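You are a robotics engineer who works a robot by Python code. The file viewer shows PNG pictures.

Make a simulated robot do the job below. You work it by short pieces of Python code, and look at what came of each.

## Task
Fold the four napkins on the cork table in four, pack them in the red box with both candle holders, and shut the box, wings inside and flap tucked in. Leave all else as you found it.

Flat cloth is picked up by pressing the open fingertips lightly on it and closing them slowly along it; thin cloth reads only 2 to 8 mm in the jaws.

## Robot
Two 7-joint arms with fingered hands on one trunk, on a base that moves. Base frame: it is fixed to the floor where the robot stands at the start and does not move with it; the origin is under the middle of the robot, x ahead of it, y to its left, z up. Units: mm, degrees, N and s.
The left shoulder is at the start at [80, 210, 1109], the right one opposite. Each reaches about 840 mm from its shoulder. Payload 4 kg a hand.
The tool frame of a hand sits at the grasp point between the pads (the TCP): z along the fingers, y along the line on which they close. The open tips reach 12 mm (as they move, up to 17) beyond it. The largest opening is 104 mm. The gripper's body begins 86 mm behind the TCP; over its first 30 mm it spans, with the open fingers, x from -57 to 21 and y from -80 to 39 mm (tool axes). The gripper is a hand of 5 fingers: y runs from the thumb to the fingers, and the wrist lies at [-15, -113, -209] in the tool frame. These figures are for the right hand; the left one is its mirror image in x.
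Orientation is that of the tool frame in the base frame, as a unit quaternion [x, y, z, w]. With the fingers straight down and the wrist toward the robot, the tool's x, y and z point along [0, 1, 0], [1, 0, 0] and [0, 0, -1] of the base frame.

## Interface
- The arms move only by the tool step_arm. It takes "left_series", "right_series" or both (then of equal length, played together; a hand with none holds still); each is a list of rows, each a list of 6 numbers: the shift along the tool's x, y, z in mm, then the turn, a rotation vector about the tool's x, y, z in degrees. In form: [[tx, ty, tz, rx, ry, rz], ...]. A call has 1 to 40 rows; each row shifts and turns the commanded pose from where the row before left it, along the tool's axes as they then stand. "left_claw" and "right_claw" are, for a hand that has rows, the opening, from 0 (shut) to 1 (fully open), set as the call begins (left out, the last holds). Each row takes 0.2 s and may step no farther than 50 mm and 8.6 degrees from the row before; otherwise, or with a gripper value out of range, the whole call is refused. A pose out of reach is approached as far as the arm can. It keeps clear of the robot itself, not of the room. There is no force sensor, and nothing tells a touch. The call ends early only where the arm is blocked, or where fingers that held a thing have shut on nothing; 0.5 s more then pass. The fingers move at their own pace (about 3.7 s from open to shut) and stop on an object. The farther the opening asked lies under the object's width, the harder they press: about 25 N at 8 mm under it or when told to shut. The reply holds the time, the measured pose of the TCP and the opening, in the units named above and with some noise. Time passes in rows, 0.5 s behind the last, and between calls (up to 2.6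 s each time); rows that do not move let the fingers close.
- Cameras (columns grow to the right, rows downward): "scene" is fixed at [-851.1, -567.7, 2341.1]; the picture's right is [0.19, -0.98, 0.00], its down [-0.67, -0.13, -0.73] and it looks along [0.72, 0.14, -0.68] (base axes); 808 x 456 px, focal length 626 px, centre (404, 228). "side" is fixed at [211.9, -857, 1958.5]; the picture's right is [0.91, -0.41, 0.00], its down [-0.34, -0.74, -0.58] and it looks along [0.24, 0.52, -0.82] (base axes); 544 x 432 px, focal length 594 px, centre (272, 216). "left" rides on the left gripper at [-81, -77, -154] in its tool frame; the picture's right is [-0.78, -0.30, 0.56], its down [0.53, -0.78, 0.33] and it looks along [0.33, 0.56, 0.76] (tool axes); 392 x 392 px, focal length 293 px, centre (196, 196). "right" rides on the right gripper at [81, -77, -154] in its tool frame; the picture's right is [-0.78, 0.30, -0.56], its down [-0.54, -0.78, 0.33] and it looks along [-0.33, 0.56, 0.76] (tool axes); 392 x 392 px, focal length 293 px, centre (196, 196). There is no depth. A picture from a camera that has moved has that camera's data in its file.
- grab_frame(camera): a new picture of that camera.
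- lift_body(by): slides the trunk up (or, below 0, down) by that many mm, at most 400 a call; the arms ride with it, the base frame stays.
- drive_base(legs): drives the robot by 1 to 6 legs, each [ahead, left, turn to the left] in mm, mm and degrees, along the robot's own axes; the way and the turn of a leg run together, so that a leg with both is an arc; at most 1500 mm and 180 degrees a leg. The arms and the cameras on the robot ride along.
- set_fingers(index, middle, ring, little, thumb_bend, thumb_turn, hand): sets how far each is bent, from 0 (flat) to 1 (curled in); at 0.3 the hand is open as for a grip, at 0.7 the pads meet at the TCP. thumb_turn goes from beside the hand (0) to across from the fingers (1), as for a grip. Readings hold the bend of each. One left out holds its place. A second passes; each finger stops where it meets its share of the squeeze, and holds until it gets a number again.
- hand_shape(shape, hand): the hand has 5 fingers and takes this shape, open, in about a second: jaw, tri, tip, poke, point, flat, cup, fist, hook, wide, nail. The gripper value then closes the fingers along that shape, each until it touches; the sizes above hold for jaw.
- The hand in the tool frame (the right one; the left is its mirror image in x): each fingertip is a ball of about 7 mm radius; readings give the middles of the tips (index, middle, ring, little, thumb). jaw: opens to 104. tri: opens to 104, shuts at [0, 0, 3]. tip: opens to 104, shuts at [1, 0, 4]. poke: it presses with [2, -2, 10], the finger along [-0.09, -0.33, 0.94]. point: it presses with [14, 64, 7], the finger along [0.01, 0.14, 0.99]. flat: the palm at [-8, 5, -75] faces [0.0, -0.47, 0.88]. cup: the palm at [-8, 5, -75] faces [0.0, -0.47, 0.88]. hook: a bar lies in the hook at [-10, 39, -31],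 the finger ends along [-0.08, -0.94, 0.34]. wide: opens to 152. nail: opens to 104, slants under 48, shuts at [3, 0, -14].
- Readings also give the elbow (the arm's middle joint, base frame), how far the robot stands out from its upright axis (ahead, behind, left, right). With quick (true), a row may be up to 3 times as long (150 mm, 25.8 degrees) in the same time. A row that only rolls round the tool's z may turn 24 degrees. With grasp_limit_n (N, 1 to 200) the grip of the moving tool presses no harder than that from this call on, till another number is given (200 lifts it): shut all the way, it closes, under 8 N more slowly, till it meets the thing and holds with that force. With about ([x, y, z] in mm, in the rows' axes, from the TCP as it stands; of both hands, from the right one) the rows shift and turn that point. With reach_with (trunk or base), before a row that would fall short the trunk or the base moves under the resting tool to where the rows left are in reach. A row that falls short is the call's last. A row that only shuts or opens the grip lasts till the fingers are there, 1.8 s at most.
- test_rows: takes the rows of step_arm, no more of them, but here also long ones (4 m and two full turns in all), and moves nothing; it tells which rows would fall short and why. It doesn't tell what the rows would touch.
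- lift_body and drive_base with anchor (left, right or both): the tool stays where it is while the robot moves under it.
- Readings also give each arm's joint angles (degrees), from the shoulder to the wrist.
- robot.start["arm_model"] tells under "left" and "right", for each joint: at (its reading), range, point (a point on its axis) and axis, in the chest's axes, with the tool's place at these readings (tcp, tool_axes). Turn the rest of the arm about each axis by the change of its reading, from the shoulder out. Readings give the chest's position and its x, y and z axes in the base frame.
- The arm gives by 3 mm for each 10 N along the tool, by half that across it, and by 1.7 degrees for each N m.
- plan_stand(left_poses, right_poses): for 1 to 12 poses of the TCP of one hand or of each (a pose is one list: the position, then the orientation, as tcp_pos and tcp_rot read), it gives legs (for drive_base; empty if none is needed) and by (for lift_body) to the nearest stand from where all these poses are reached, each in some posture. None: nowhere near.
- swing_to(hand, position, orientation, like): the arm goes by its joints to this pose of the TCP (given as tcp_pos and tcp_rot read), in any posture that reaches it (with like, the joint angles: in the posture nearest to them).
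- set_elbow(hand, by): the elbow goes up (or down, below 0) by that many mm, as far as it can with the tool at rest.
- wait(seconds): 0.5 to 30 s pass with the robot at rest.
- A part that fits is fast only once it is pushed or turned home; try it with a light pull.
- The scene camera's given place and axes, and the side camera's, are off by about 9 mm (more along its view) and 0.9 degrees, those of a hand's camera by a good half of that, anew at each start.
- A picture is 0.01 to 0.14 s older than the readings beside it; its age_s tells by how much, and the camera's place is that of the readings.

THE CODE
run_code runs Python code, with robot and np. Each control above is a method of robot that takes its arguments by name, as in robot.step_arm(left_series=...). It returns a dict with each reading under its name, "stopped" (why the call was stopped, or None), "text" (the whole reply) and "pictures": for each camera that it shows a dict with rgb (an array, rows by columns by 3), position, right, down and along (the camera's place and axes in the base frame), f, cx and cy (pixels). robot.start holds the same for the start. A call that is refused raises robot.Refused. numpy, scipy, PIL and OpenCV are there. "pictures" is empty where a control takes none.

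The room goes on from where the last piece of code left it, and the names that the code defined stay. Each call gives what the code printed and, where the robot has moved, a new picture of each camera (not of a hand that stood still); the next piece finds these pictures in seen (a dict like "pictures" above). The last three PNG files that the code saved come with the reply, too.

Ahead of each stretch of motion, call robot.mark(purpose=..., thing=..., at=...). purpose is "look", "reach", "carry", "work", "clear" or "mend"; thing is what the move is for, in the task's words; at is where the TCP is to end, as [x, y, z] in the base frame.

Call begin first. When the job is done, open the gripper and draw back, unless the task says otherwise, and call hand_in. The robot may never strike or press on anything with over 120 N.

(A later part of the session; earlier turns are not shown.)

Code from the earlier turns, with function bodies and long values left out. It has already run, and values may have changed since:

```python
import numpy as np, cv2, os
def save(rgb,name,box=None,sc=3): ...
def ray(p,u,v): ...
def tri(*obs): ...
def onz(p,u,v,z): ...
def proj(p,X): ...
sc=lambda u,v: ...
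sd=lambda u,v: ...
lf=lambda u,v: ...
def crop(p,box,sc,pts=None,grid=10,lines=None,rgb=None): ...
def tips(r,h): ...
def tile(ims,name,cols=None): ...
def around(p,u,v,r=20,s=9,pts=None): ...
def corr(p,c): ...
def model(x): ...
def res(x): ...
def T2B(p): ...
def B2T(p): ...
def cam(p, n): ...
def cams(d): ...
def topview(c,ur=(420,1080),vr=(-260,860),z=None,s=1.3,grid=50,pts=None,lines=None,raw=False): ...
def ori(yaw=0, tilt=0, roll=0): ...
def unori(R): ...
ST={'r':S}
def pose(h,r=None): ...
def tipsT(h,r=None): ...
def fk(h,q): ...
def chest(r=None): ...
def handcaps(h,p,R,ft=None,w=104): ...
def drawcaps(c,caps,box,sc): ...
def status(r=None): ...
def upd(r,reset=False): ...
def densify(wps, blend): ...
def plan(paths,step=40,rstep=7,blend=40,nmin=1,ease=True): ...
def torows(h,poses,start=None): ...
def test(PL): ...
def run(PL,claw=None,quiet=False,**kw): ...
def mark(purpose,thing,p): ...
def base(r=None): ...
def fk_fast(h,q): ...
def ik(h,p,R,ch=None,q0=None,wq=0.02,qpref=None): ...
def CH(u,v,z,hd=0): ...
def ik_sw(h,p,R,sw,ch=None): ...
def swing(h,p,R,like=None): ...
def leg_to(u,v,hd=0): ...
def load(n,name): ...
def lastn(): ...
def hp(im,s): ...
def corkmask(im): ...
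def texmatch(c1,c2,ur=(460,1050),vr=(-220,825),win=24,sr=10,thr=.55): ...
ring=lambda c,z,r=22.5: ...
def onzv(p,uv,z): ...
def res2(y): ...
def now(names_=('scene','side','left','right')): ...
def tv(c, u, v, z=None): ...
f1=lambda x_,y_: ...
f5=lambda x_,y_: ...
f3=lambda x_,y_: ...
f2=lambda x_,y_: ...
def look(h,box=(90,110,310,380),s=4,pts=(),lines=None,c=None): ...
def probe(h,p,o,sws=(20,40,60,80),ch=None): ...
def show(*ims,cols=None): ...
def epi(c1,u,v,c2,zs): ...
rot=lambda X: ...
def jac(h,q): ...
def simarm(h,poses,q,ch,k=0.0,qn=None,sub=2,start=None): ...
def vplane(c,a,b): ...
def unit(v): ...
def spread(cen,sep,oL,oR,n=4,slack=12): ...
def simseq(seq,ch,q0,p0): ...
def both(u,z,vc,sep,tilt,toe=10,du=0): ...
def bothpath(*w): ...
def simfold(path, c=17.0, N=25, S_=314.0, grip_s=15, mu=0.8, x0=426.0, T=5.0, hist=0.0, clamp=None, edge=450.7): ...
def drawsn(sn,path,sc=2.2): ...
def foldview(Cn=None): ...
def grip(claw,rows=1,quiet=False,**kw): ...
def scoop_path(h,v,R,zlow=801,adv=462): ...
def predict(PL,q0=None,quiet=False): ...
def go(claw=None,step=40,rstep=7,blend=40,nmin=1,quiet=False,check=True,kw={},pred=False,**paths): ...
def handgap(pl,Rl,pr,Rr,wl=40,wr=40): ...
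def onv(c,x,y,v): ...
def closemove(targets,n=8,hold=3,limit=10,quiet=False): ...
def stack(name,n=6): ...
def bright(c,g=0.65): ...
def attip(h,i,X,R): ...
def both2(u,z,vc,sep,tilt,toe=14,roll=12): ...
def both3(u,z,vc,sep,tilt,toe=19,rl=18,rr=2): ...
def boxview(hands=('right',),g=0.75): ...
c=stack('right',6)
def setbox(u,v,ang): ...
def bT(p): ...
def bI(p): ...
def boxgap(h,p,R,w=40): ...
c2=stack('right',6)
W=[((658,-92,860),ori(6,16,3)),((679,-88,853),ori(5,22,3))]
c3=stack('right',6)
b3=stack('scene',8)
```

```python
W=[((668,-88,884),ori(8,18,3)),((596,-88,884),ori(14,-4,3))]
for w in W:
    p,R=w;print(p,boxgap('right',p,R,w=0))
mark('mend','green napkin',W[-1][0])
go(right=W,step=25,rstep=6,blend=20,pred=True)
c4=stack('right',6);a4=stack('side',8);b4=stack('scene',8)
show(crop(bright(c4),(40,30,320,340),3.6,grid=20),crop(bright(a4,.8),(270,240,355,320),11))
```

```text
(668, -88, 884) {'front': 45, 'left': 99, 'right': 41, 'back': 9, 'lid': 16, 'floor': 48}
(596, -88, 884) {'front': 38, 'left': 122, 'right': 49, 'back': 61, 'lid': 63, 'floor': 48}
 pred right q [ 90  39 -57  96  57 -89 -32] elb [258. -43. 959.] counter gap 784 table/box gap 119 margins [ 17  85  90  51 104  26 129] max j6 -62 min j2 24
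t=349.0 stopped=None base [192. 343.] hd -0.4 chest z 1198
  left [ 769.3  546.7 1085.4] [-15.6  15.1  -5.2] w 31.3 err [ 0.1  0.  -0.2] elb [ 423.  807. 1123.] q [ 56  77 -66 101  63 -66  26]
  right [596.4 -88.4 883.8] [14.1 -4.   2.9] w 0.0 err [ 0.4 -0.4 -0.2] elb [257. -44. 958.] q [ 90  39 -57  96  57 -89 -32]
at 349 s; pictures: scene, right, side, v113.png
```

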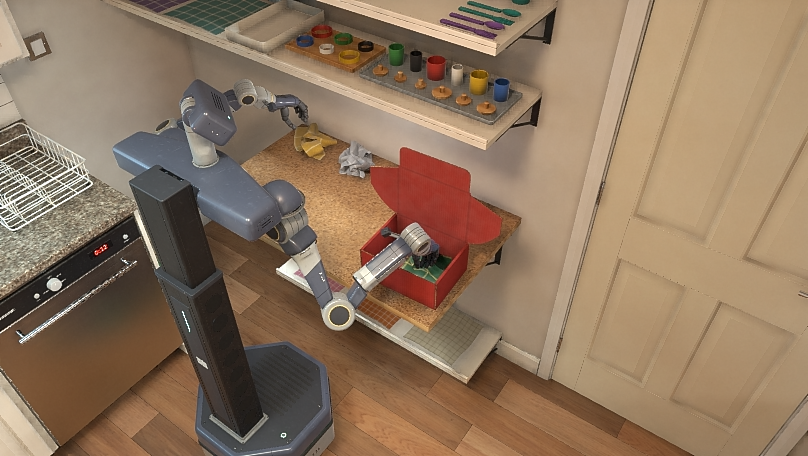

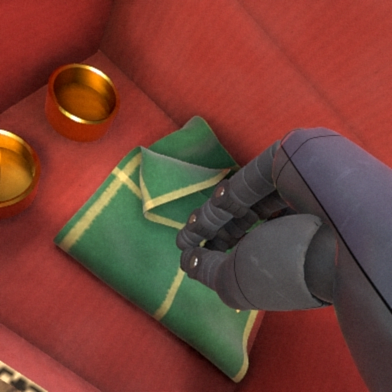

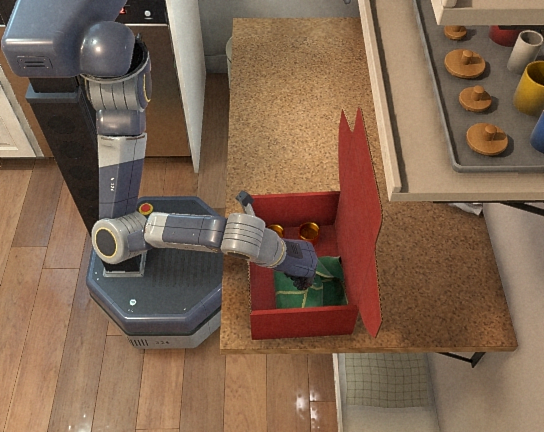

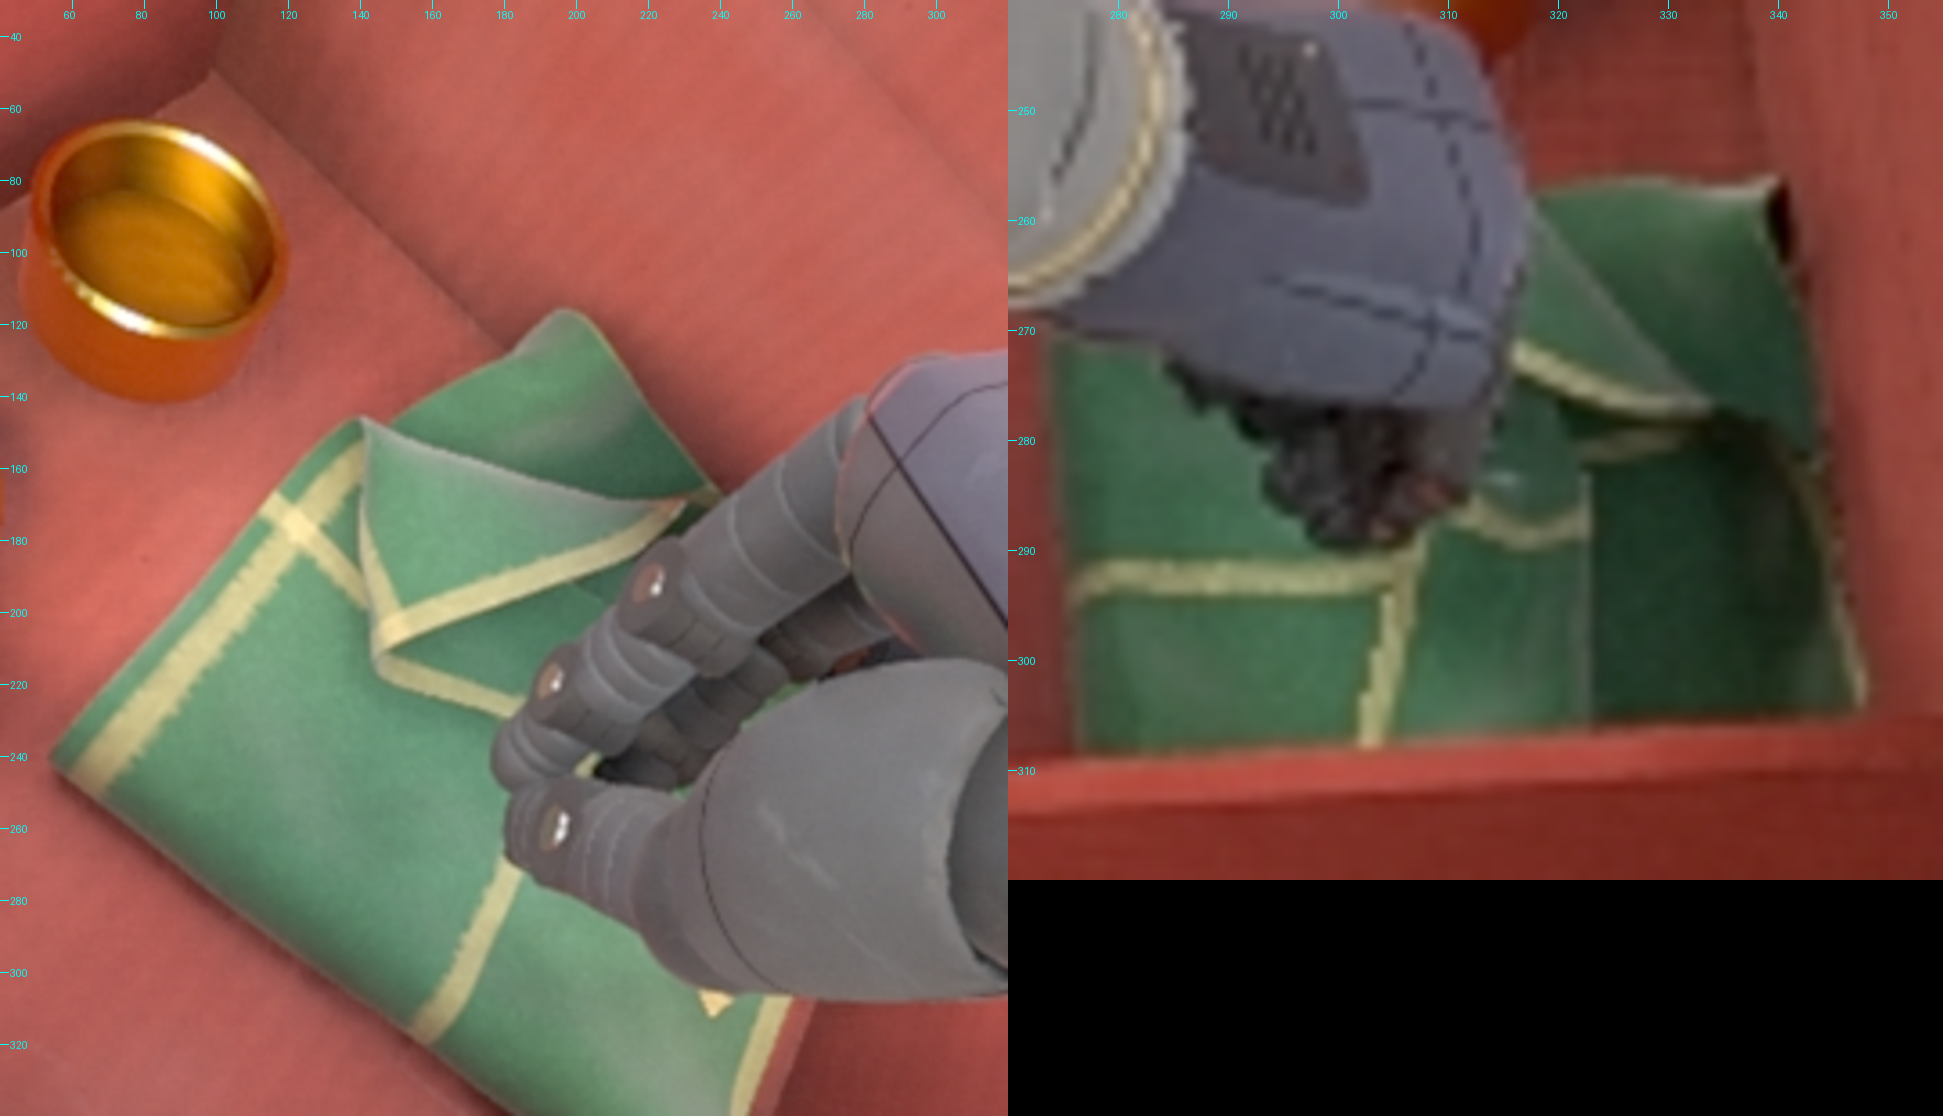

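```python
print('F tip',tri((c3,95,352),(c4,145,217)))
print('F cross',tri((c3,104,320),(c4,148,203)))
print('fold left',tri((c3,58,234),(c4,140,146)))
print('side cross',tri((c3,28,292),(c4,120,177)))
print('bottom left',tri((c4,54,241),(c,8,305)))
print('bottom stripe',tri((c4,159,319),(c,131,356)))
print('apex',tri((c3,168,323),(b3,426,267.7)))
print('edge cross',tri((c3,181,337),(a4,308,287),(b3,427,269.5)))
print('right tip',tri((c2,240,356),(c4,238,312)))
print('centre cross',tri((c3,178,357),(c2,176,278)))
print('fold stripe',tri((c3,194,294),(a4,323,287)))
print('back left',tri((c3,128,177),(c4,197,116)))
```

```text
F tip (array([607.9, -56.1, 847.2]), [1.4, 1.4])
F cross (array([602.9, -47.9, 877.6]), [2.1, 2.1])
fold left (array([631.2, -20.3, 868.6]), [0.2, 0.2])
side cross (array([602.5, -25.3, 875.2]), [1.3, 1.3])
bottom left (array([559.9, -24.3, 825.8]), [0.0, 0.0])
bottom stripe (array([ 565.7, -113.3,  827. ]), [0.4, 0.4])
apex (array([643.4, -90.3, 831.2]), [1.5, 1.5])
edge cross (array([635.6, -98. , 835.2]), [3.0, 1.6, 2.0])
right tip (array([ 621.3, -181.9,  804. ]), [1.3, 1.3])
centre cross (array([ 633.7, -103.3,  826.4]), [0.2, 0.2])
fold stripe (array([665.4, -99.7, 838. ]), [0.2, 0.2])
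back left (array([700.8, -31.4, 855.9]), [0.3, 0.3])
at 349 s; pictures: none, as the robot has not moved
```

```python
print(c3['position'],c4['position'])
for cc,p in [(c3,(95,352)),(c4,(145,217)),(c3,(168,323)),(c3,(130,352)),(c3,(160,345)),(c3,(205,385)),(c4,(238,312))]: print(p,[onz(cc,*p,z) for z in (830,840,850,860)])
show(crop(bright(b4,.8),(400,240,460,290),16))
```

```text
[557.1  -27.34 964.42] [ 522.25  -35.82 1035.88]
(95, 352) [array([617.1, -60.5, 830. ]), array([612.7, -58. , 840. ]), array([608.2, -55.5, 850. ]), array([603.7, -53.1, 860. ])]
(145, 217) [array([614. , -57.9, 830. ]), array([609.5, -56.8, 840. ]), array([605.1, -55.7, 850. ]), array([600.6, -54.7, 860. ])]
(168, 323) [array([646. , -91.4, 830. ]), array([639.4, -86.7, 840. ]), array([632.8, -81.9, 850. ]), array([626.2, -77.1, 860. ])]
(130, 352) [array([623.6, -75.8, 830. ]), array([618.7, -72.2, 840. ]), array([613.7, -68.6, 850. ]), array([608.8, -65. , 860. ])]
(160, 345) [array([633.1, -89.9, 830. ]), array([627.5, -85.3, 840. ]), array([621.8, -80.6, 850. ]), array([616.2, -76. , 860. ])]
(205, 385) [array([ 625.4, -119.6,  830. ]), array([ 620.3, -112.8,  840. ]), array([ 615.2, -105.9,  850. ]), array([610.1, -99. , 860. ])]
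(238, 312) [array([ 609.1, -165.8,  830. ]), array([ 604.9, -159.5,  840. ]), array([ 600.7, -153.2,  850. ]), array([ 596.4, -146.9,  860. ])]
at 349 s; pictures: v114.png
```

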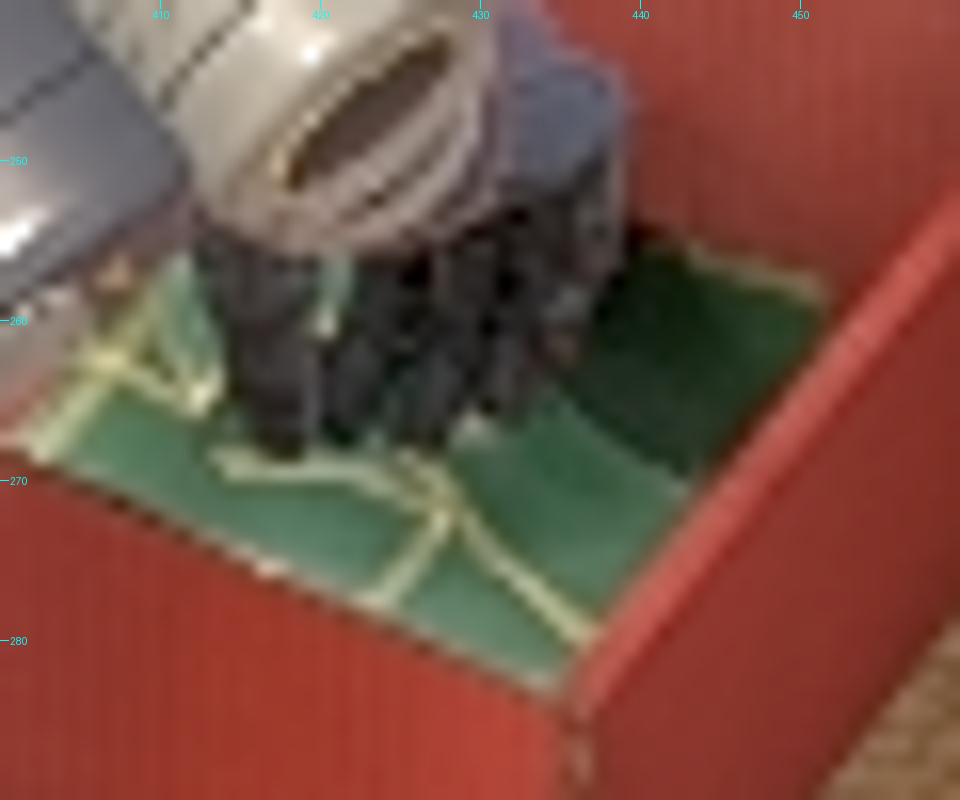

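```python
print(tri((c3,97,350),(b4,413.6,269.3)),tri((c3,104,320),(b4,412.5,264.8)),tri((c3,94,343),(b4,412.3,266)))
print(tri((c3,160,343),(b4,423.5,270.2)),tri((c3,168,325),(b4,425.5,268.6)))
print(tri((c3,28,292),(b4,406.5,262.3)),tri((c3,178,357),(b4,427.8,272)))
print(tri((c3,205,383),(b4,432,275.7)),[onz(b4,437,279.5,z) for z in (830,840)])
```

```text
(array([616.5, -60.2, 828.9]), [2.1, 2.1]) (array([619.9, -53.9, 844.8]), [3.0, 3.0]) (array([613.9, -55.3, 842.4]), [0.5, 0.5])
(array([631.8, -88.9, 829.4]), [2.3, 2.3]) (array([641.5, -90.5, 830.3]), [2.8, 2.8])
(array([627.3, -22.6, 828.9]), [0.5, 0.5]) (array([ 633.7, -103.4,  825.9]), [0.5, 0.5])
(array([ 628.7, -123.1,  824.5]), [0.3, 0.3]) [array([ 619.4, -148.2,  830. ]), array([ 611.6, -152.9,  840. ])]
at 349 s; pictures: none, as the robot has not moved
```

```python
def tipat(X,R,t): return (np.array(X,float)-R.apply(t),R)
th=np.array([0,-25,6.])
R1=ori(0,11,-6)
W=[tipat((612,-96,868),ori(2,8,-4),th),tipat((614,-96,845),R1,th)]
for w in W:
    p,R=w;print(p.round(0),boxgap('right',p,R,w=34),(R.apply([6,24,7])+p).round(0),(R.apply([-27,25,3])+p).round(0))
mark('mend','green napkin',W[-1][0])
go(right=W,claw={'right':0.33},step=9,rstep=4,blend=10,pred=True)
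print(tipsT('right'),ST['r']['right_fingertips'])
c5=stack('right',6);a5=stack('side',8)
show(look('right',(60,150,300,392),4.5,c=bright(c5)),crop(bright(a5,.8),(270,240,355,320),10))
```

```text
[636. -95. 877.] {'front': 49, 'left': 84, 'right': 45, 'back': 32, 'lid': 40, 'floor': 40} [660. -88. 873.] [ 662. -121.  880.]
[637. -95. 856.] {'front': 23, 'left': 56, 'right': 44, 'back': 33, 'lid': 43, 'floor': 17} [662. -89. 853.] [ 663. -122.  860.]
 pred right q [ 97  21 -61 101  40 -67 -33] elb [247.  42. 915.] counter gap 766 table/box gap 122 margins [ 10  86  86  45 108  27 139] max j6 -67 min j2 21
t=351.5 stopped=None base [192. 343.] hd -0.4 chest z 1198
  left [ 769.3  547.1 1085.4] [-15.6  15.1  -5.2] w 31.3 err [ 0.1  0.5 -0.2] elb [ 424.  808. 1123.] q [ 56  77 -66 101  63 -66  26]
  right [638.2 -94.8 855.9] [-0.1 10.9 -6. ] w 33.0 err [0.8 0.1 0.3] elb [258.  55. 909.] q [ 91  18 -53 102  38 -69 -36]
[[ 662.65  -88.58  855.07]
 [ 662.15 -105.89  857.82]
 [ 661.82 -122.01  863.25]
 [ 661.64 -135.52  877.24]
 [ 614.68  -95.62  848.88]] [[6.3, 24.0, 4.8], [-11.2, 23.7, 3.8], [-27.8, 24.1, 0.1], [-42.7, 26.3, -12.2], [-0.1, -24.4, 2.5]]
at 352 s; pictures: scene, right, side, v115.png
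```

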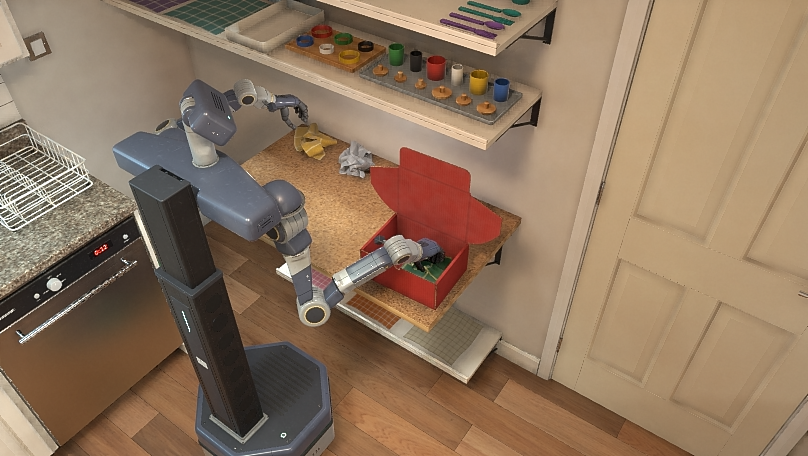

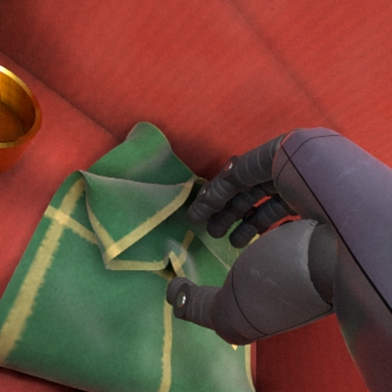

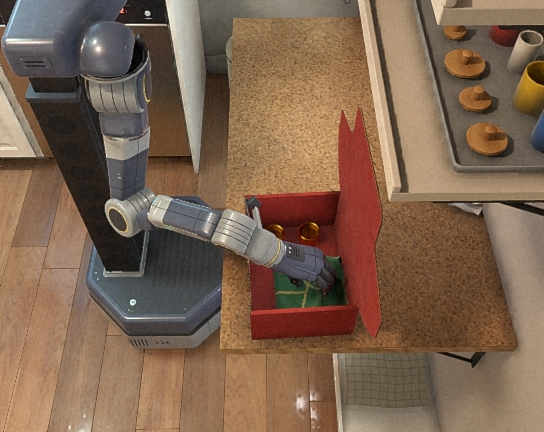

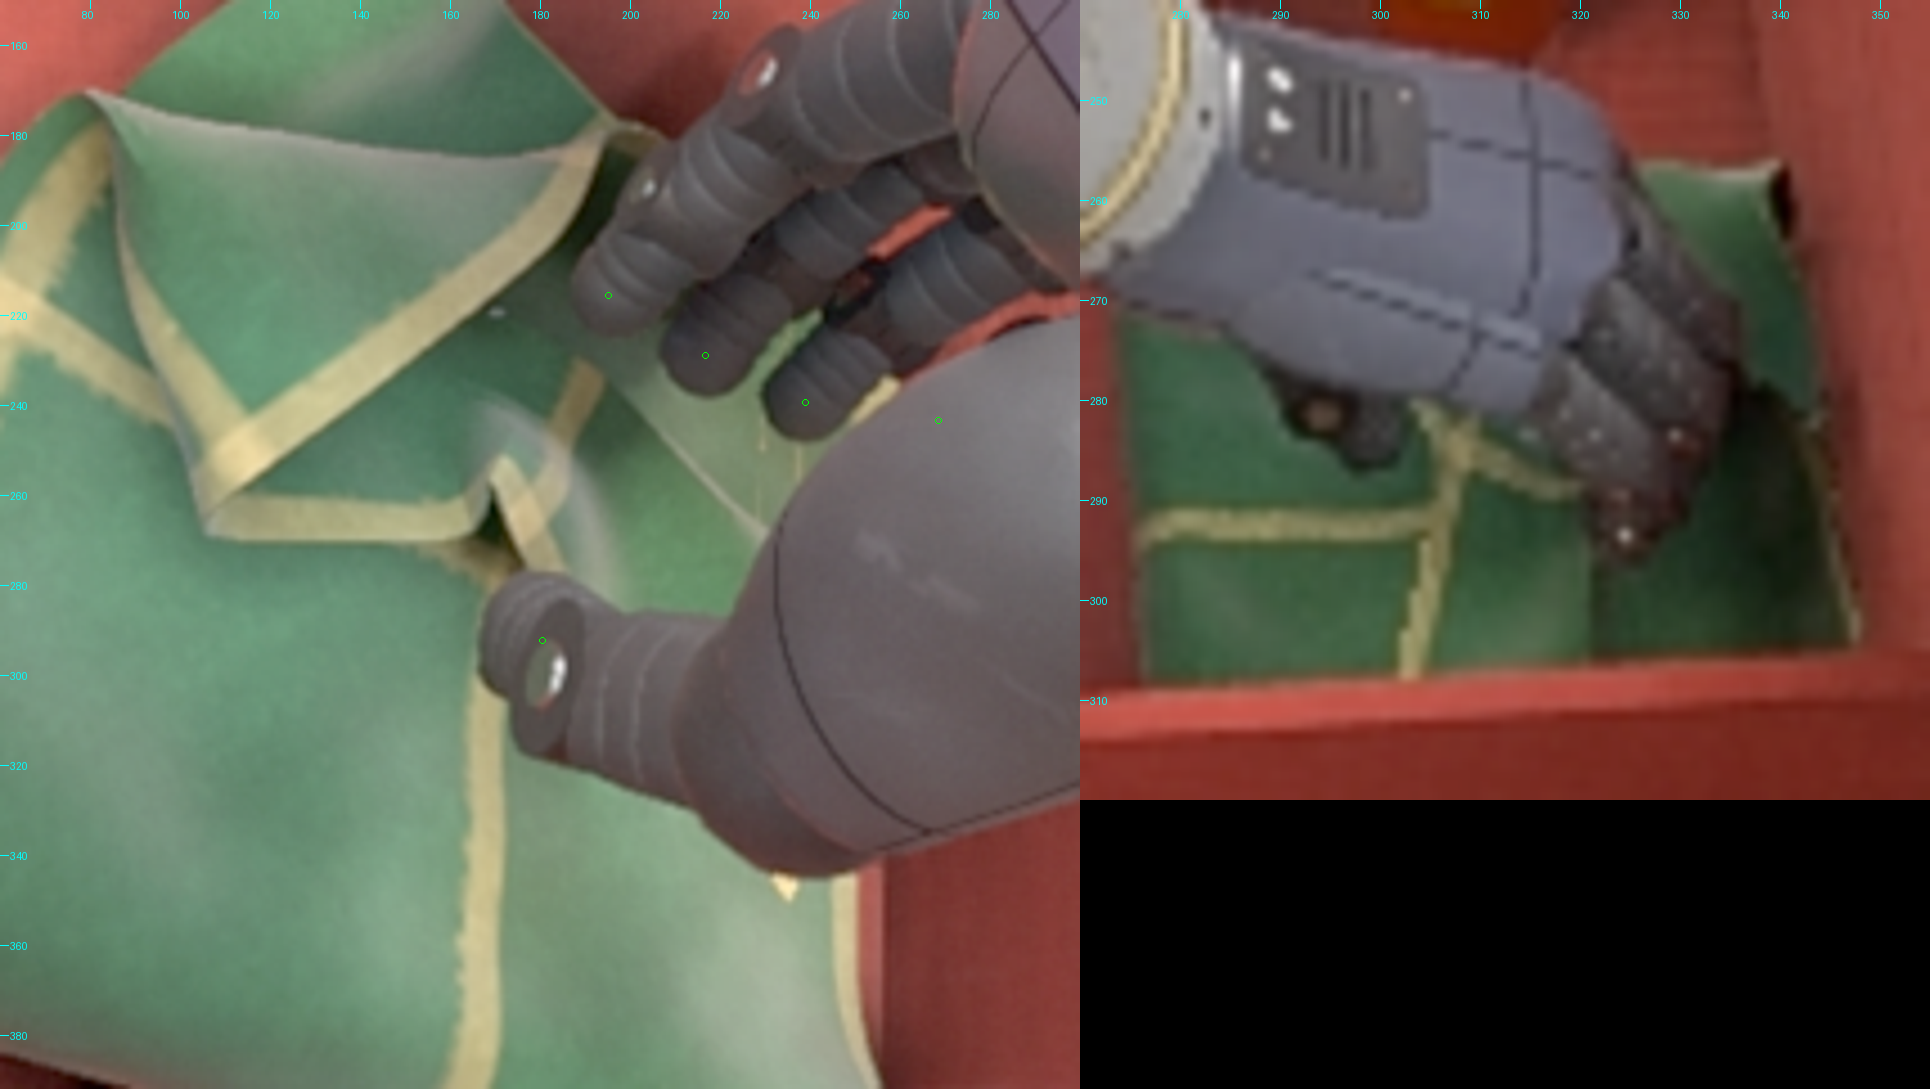

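```python
print('apex',tri((c5,169.5,254),(a5,306.5,281)),'cross',tri((c5,178,263),(a5,307.5,284.5)),'centre',tri((c5,170,276),(a5,304.5,292)))
print('thumb in side px',proj(a5,tipsT('right')[4]))
for p in [(169.5,256),(165,268),(150,270),(107,269),(180,276)]: print(p,[onz(c5,*p,z) for z in (830,838,846)])
```

```text
apex (array([633. , -86. , 843.2]), [2.5, 2.5]) cross (array([633.7, -94.3, 841.4]), [1.1, 1.1]) centre (array([ 630.1, -102.2,  825.2]), [3.8, 3.8])
thumb in side px [299.11 283.16]
(169.5, 256) [array([643.6, -93.7, 830. ]), array([638. , -88.9, 838. ]), array([632.5, -84. , 846. ])]
(165, 268) [array([634.2, -93. , 830. ]), array([629.2, -88.2, 838. ]), array([624.2, -83.3, 846. ])]
(150, 270) [array([627.5, -83.3, 830. ]), array([622.9, -78.9, 838. ]), array([618.3, -74.6, 846. ])]
(107, 269) [array([614.6, -58.1, 830. ]), array([610.7, -55.2, 838. ]), array([606.8, -52.3, 846. ])]
(180, 276) [array([ 635.1, -105.7,  830. ]), array([ 630.1, -100.2,  838. ]), array([625. , -94.6, 846. ])]
at 352 s; pictures: none, as the robot has not moved
```

```python
th=np.array(ST['r']['right_fingertips'][4])
W=[tipat((617,-92,835.5),ori(0,12,-6),th),tipat((641,-92.5,836),ori(0,18,-6),th)]
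for w in W:
    p,R=w;print(p.round(0),boxgap('right',p,R,w=34),(R.apply([6,24,5])+p).round(0))
go(right=W,step=7,rstep=3,blend=4,pred=True)
print(tipsT('right'))
c6=stack('right',6);a6=stack('side',8)
show(look('right',(60,150,300,392),4.5,c=bright(c6)),crop(bright(a6,.8),(270,240,355,320),10))
```

```text
[640. -91. 843.] {'front': 12, 'left': 44, 'right': 48, 'back': 31, 'lid': 45, 'floor': 4} [665. -85. 842.]
[663. -91. 846.] {'front': 11, 'left': 41, 'right': 47, 'back': 12, 'lid': 29, 'floor': 5} [688. -85. 848.]
 pred right q [ 91  15 -53  98  42 -59 -43] elb [258.  70. 906.] counter gap 738 table/box gap 120 margins [ 15  81  94  46 122  47 129] max j6 -59 min j2 15
t=353.4 stopped=None base [192. 343.] hd -0.4 chest z 1198
  left [ 769.4  546.9 1085.3] [-15.6  15.1  -5.2] w 31.3 err [ 0.2  0.3 -0.3] elb [ 423.  808. 1123.] q [ 56  77 -66 101  63 -66  26]
  right [664.1 -91.5 845.6] [-0.2 18.  -6. ] w 33.0 err [ 0.7 -0.1 -0.3] elb [262.  77. 904.] q [ 88  14 -49  98  41 -60 -44]
[[ 688.46  -85.    847.78]
 [ 687.8  -102.31  850.46]
 [ 686.97 -118.44  855.81]
 [ 685.21 -131.97  869.67]
 [ 641.69  -92.52  835.74]]
at 353 s; pictures: scene, right, side, v116.png
```

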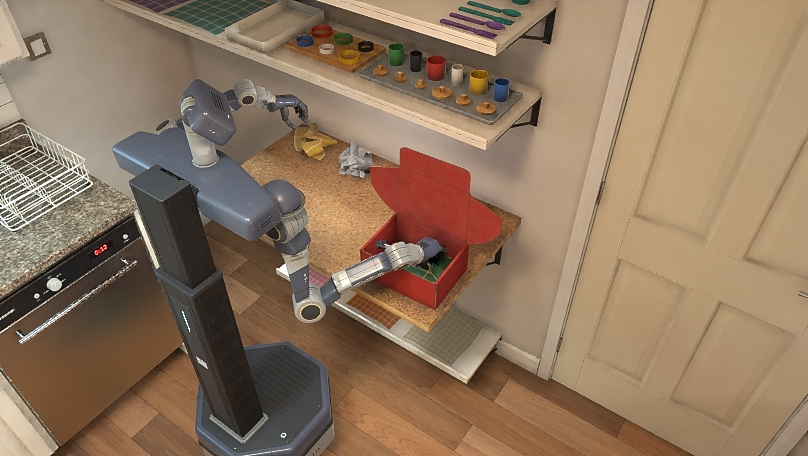

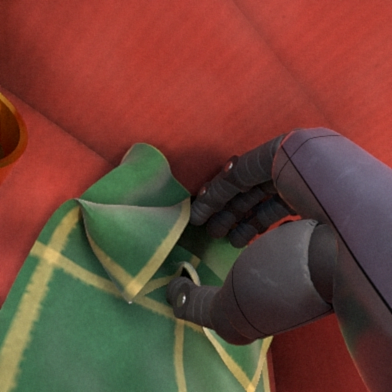

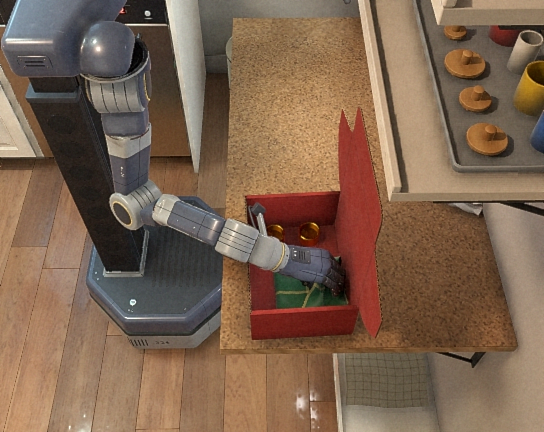

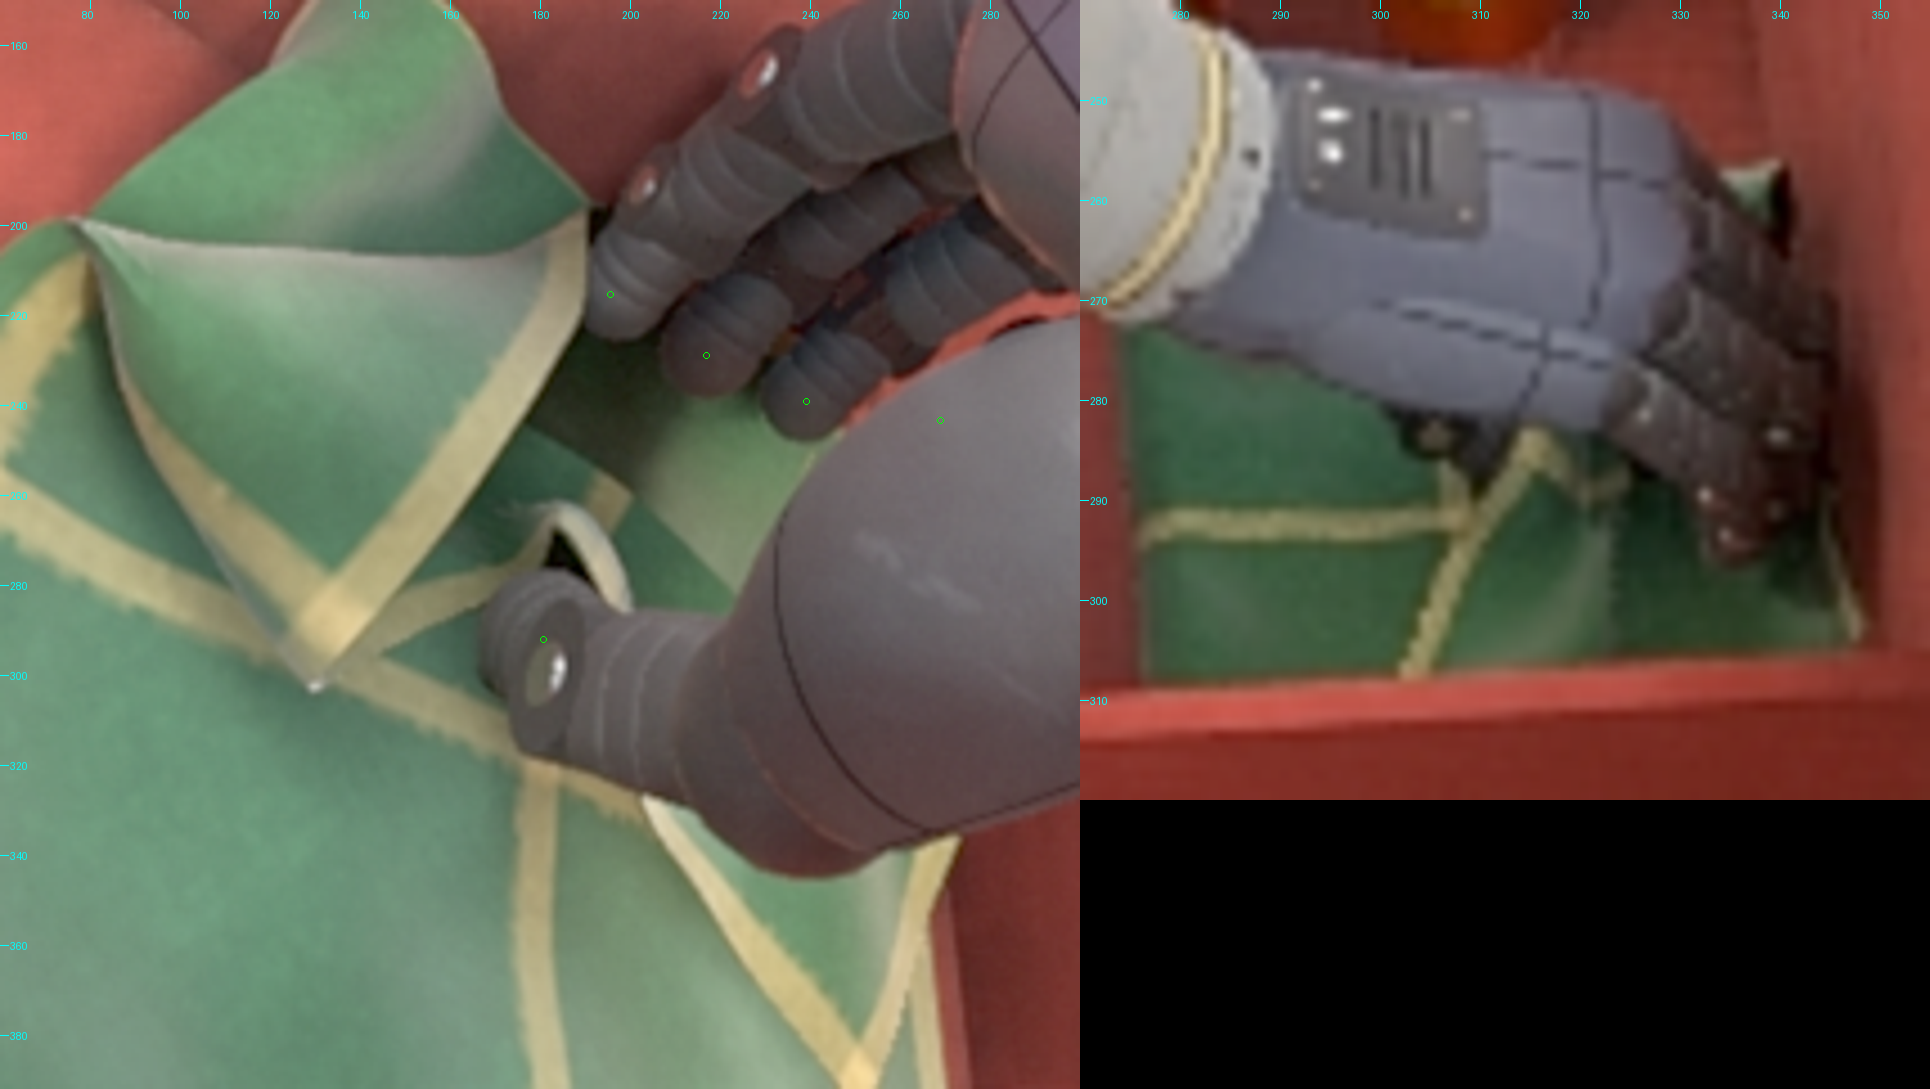

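```python
W=[tipat((643,-110,836.5),ori(0,18,-7),th),tipat((644,-132,836.5),ori(0,18,-10),th)]
for w in W:
    p,R=w;print(p.round(0),boxgap('right',p,R,w=34),(R.apply([6,24,5])+p).round(0))
go(right=W,step=8,rstep=3,blend=4,pred=True)
print(tipsT('right'))
c6=stack('right',6);a6=stack('side',8)
show(look('right',(60,150,300,392),4.5,c=bright(c6)),crop(bright(a6,.8),(270,240,355,320),10))
```

```text
[ 665. -109.  846.] {'front': 12, 'left': 55, 'right': 31, 'back': 10, 'lid': 28, 'floor': 5} [ 690. -102.  848.]
[ 666. -130.  846.] {'front': 12, 'left': 68, 'right': 14, 'back': 10, 'lid': 28, 'floor': 5} [ 691. -124.  848.]
 pred right q [ 87  19 -48  93  44 -58 -47] elb [265.  51. 911.] counter gap 734 table/box gap 113 margins [ 19  81  98  50 120  55 125] max j6 -58 min j2 15
t=355.1 stopped=None base [192. 343.] hd -0.4 chest z 1198
  left [ 769.3  546.9 1085.3] [-15.6  15.1  -5.2] w 31.3 err [ 0.1  0.3 -0.3] elb [ 423.  808. 1123.] q [ 56  77 -66 101  63 -66  26]
  right [ 667.7 -130.3  846.6] [-0.1 17.9 -9.8] w 33.0 err [ 1.2 -0.2  0.4] elb [265.  51. 910.] q [ 87  19 -47  93  44 -58 -47]
[[ 691.99 -123.69  848.31]
 [ 691.37 -140.79  852.13]
 [ 690.58 -156.53  858.55]
 [ 688.87 -169.1   873.28]
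 [ 645.22 -132.07  836.87]]
at 355 s; pictures: scene, right, side, v117.png
```

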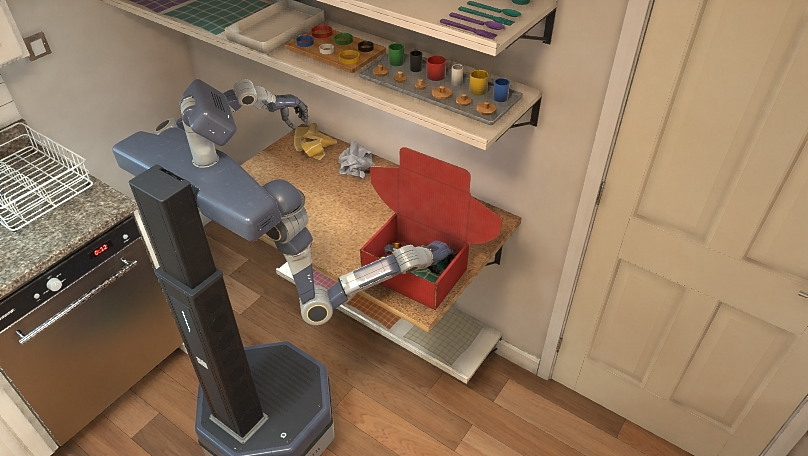

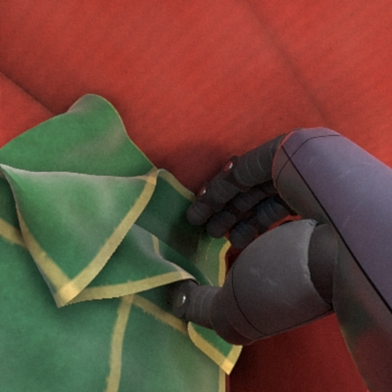

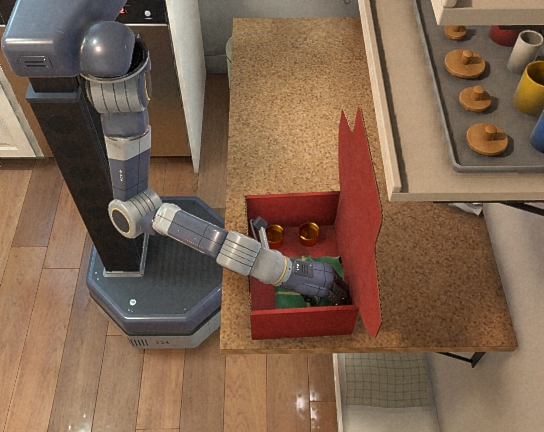

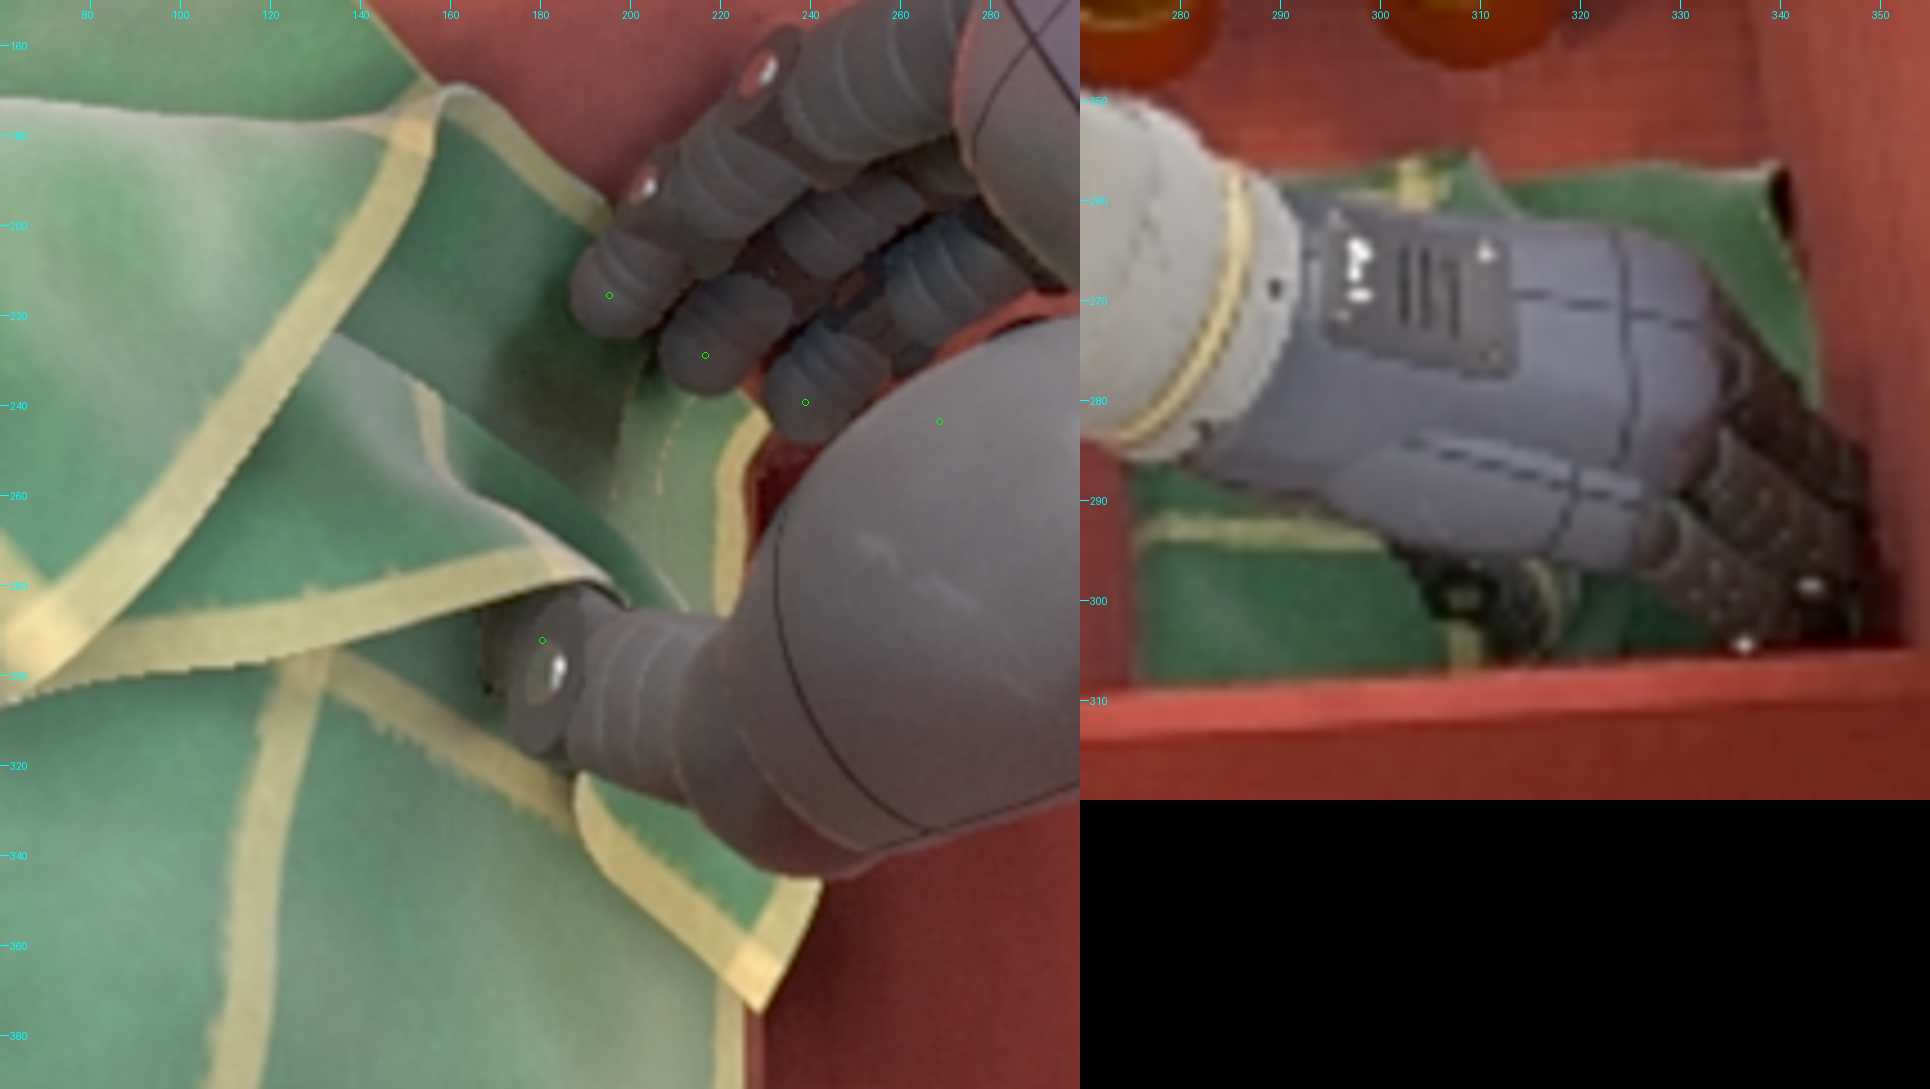

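```python
def thumb(w): return np.array([0,-(w/2+8),3.])
W=[tipat((655,-124,843),ori(0,20,-9),thumb(22)),tipat((667,-116,848),ori(0,23,-7),thumb(13))]
for w,o in zip(W,(22,13)):
    p,R=w;print(p.round(0),boxgap('right',p,R,w=o),(R.apply([6,o/2+7.5,5])+p).round(0))
go(right=W,claw={'right':0.125},step=3,rstep=3,blend=4,pred=True)
print(tipsT('right'))
c6=stack('right',6);a6=stack('side',8)
show(look('right',(20,130,300,392),4.2,c=bright(c6)),crop(bright(a6,.8),(270,240,355,320),9))
```

```text
[ 672. -123.  852.] {'front': 14, 'left': 64, 'right': 20, 'back': 7, 'lid': 23, 'floor': 12} [ 691. -116.  853.]
[ 679. -115.  856.] {'front': 12, 'left': 62, 'right': 24, 'back': 3, 'lid': 18, 'floor': 17} [ 694. -109.  856.]
 pred right q [ 87  18 -47  93  49 -55 -49] elb [266.  60. 909.] counter gap 748 table/box gap 112 margins [ 20  84 100  54 115  57 123] max j6 -55 min j2 18
t=357.3 stopped=None base [192. 343.] hd -0.4 chest z 1198
  left [ 769.3  546.9 1085.4] [-15.6  15.1  -5.2] w 31.3 err [ 0.1  0.3 -0.2] elb [ 423.  808. 1123.] q [ 56  77 -66 101  63 -66  26]
  right [ 679.6 -115.2  856.1] [ 0.  22.8 -6.8] w 11.5 err [ 0.4 -0.2 -0.3] elb [266.  59. 908.] q [ 86  17 -46  94  49 -56 -49]
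[[ 693.89 -108.98  857.16]
 [ 693.34 -125.88  858.18]
 [ 692.99 -142.35  863.61]
 [ 689.18 -155.54  877.99]
 [ 666.42 -116.34  847.18]]
at 357 s; pictures: scene, right, side, v118.png
```

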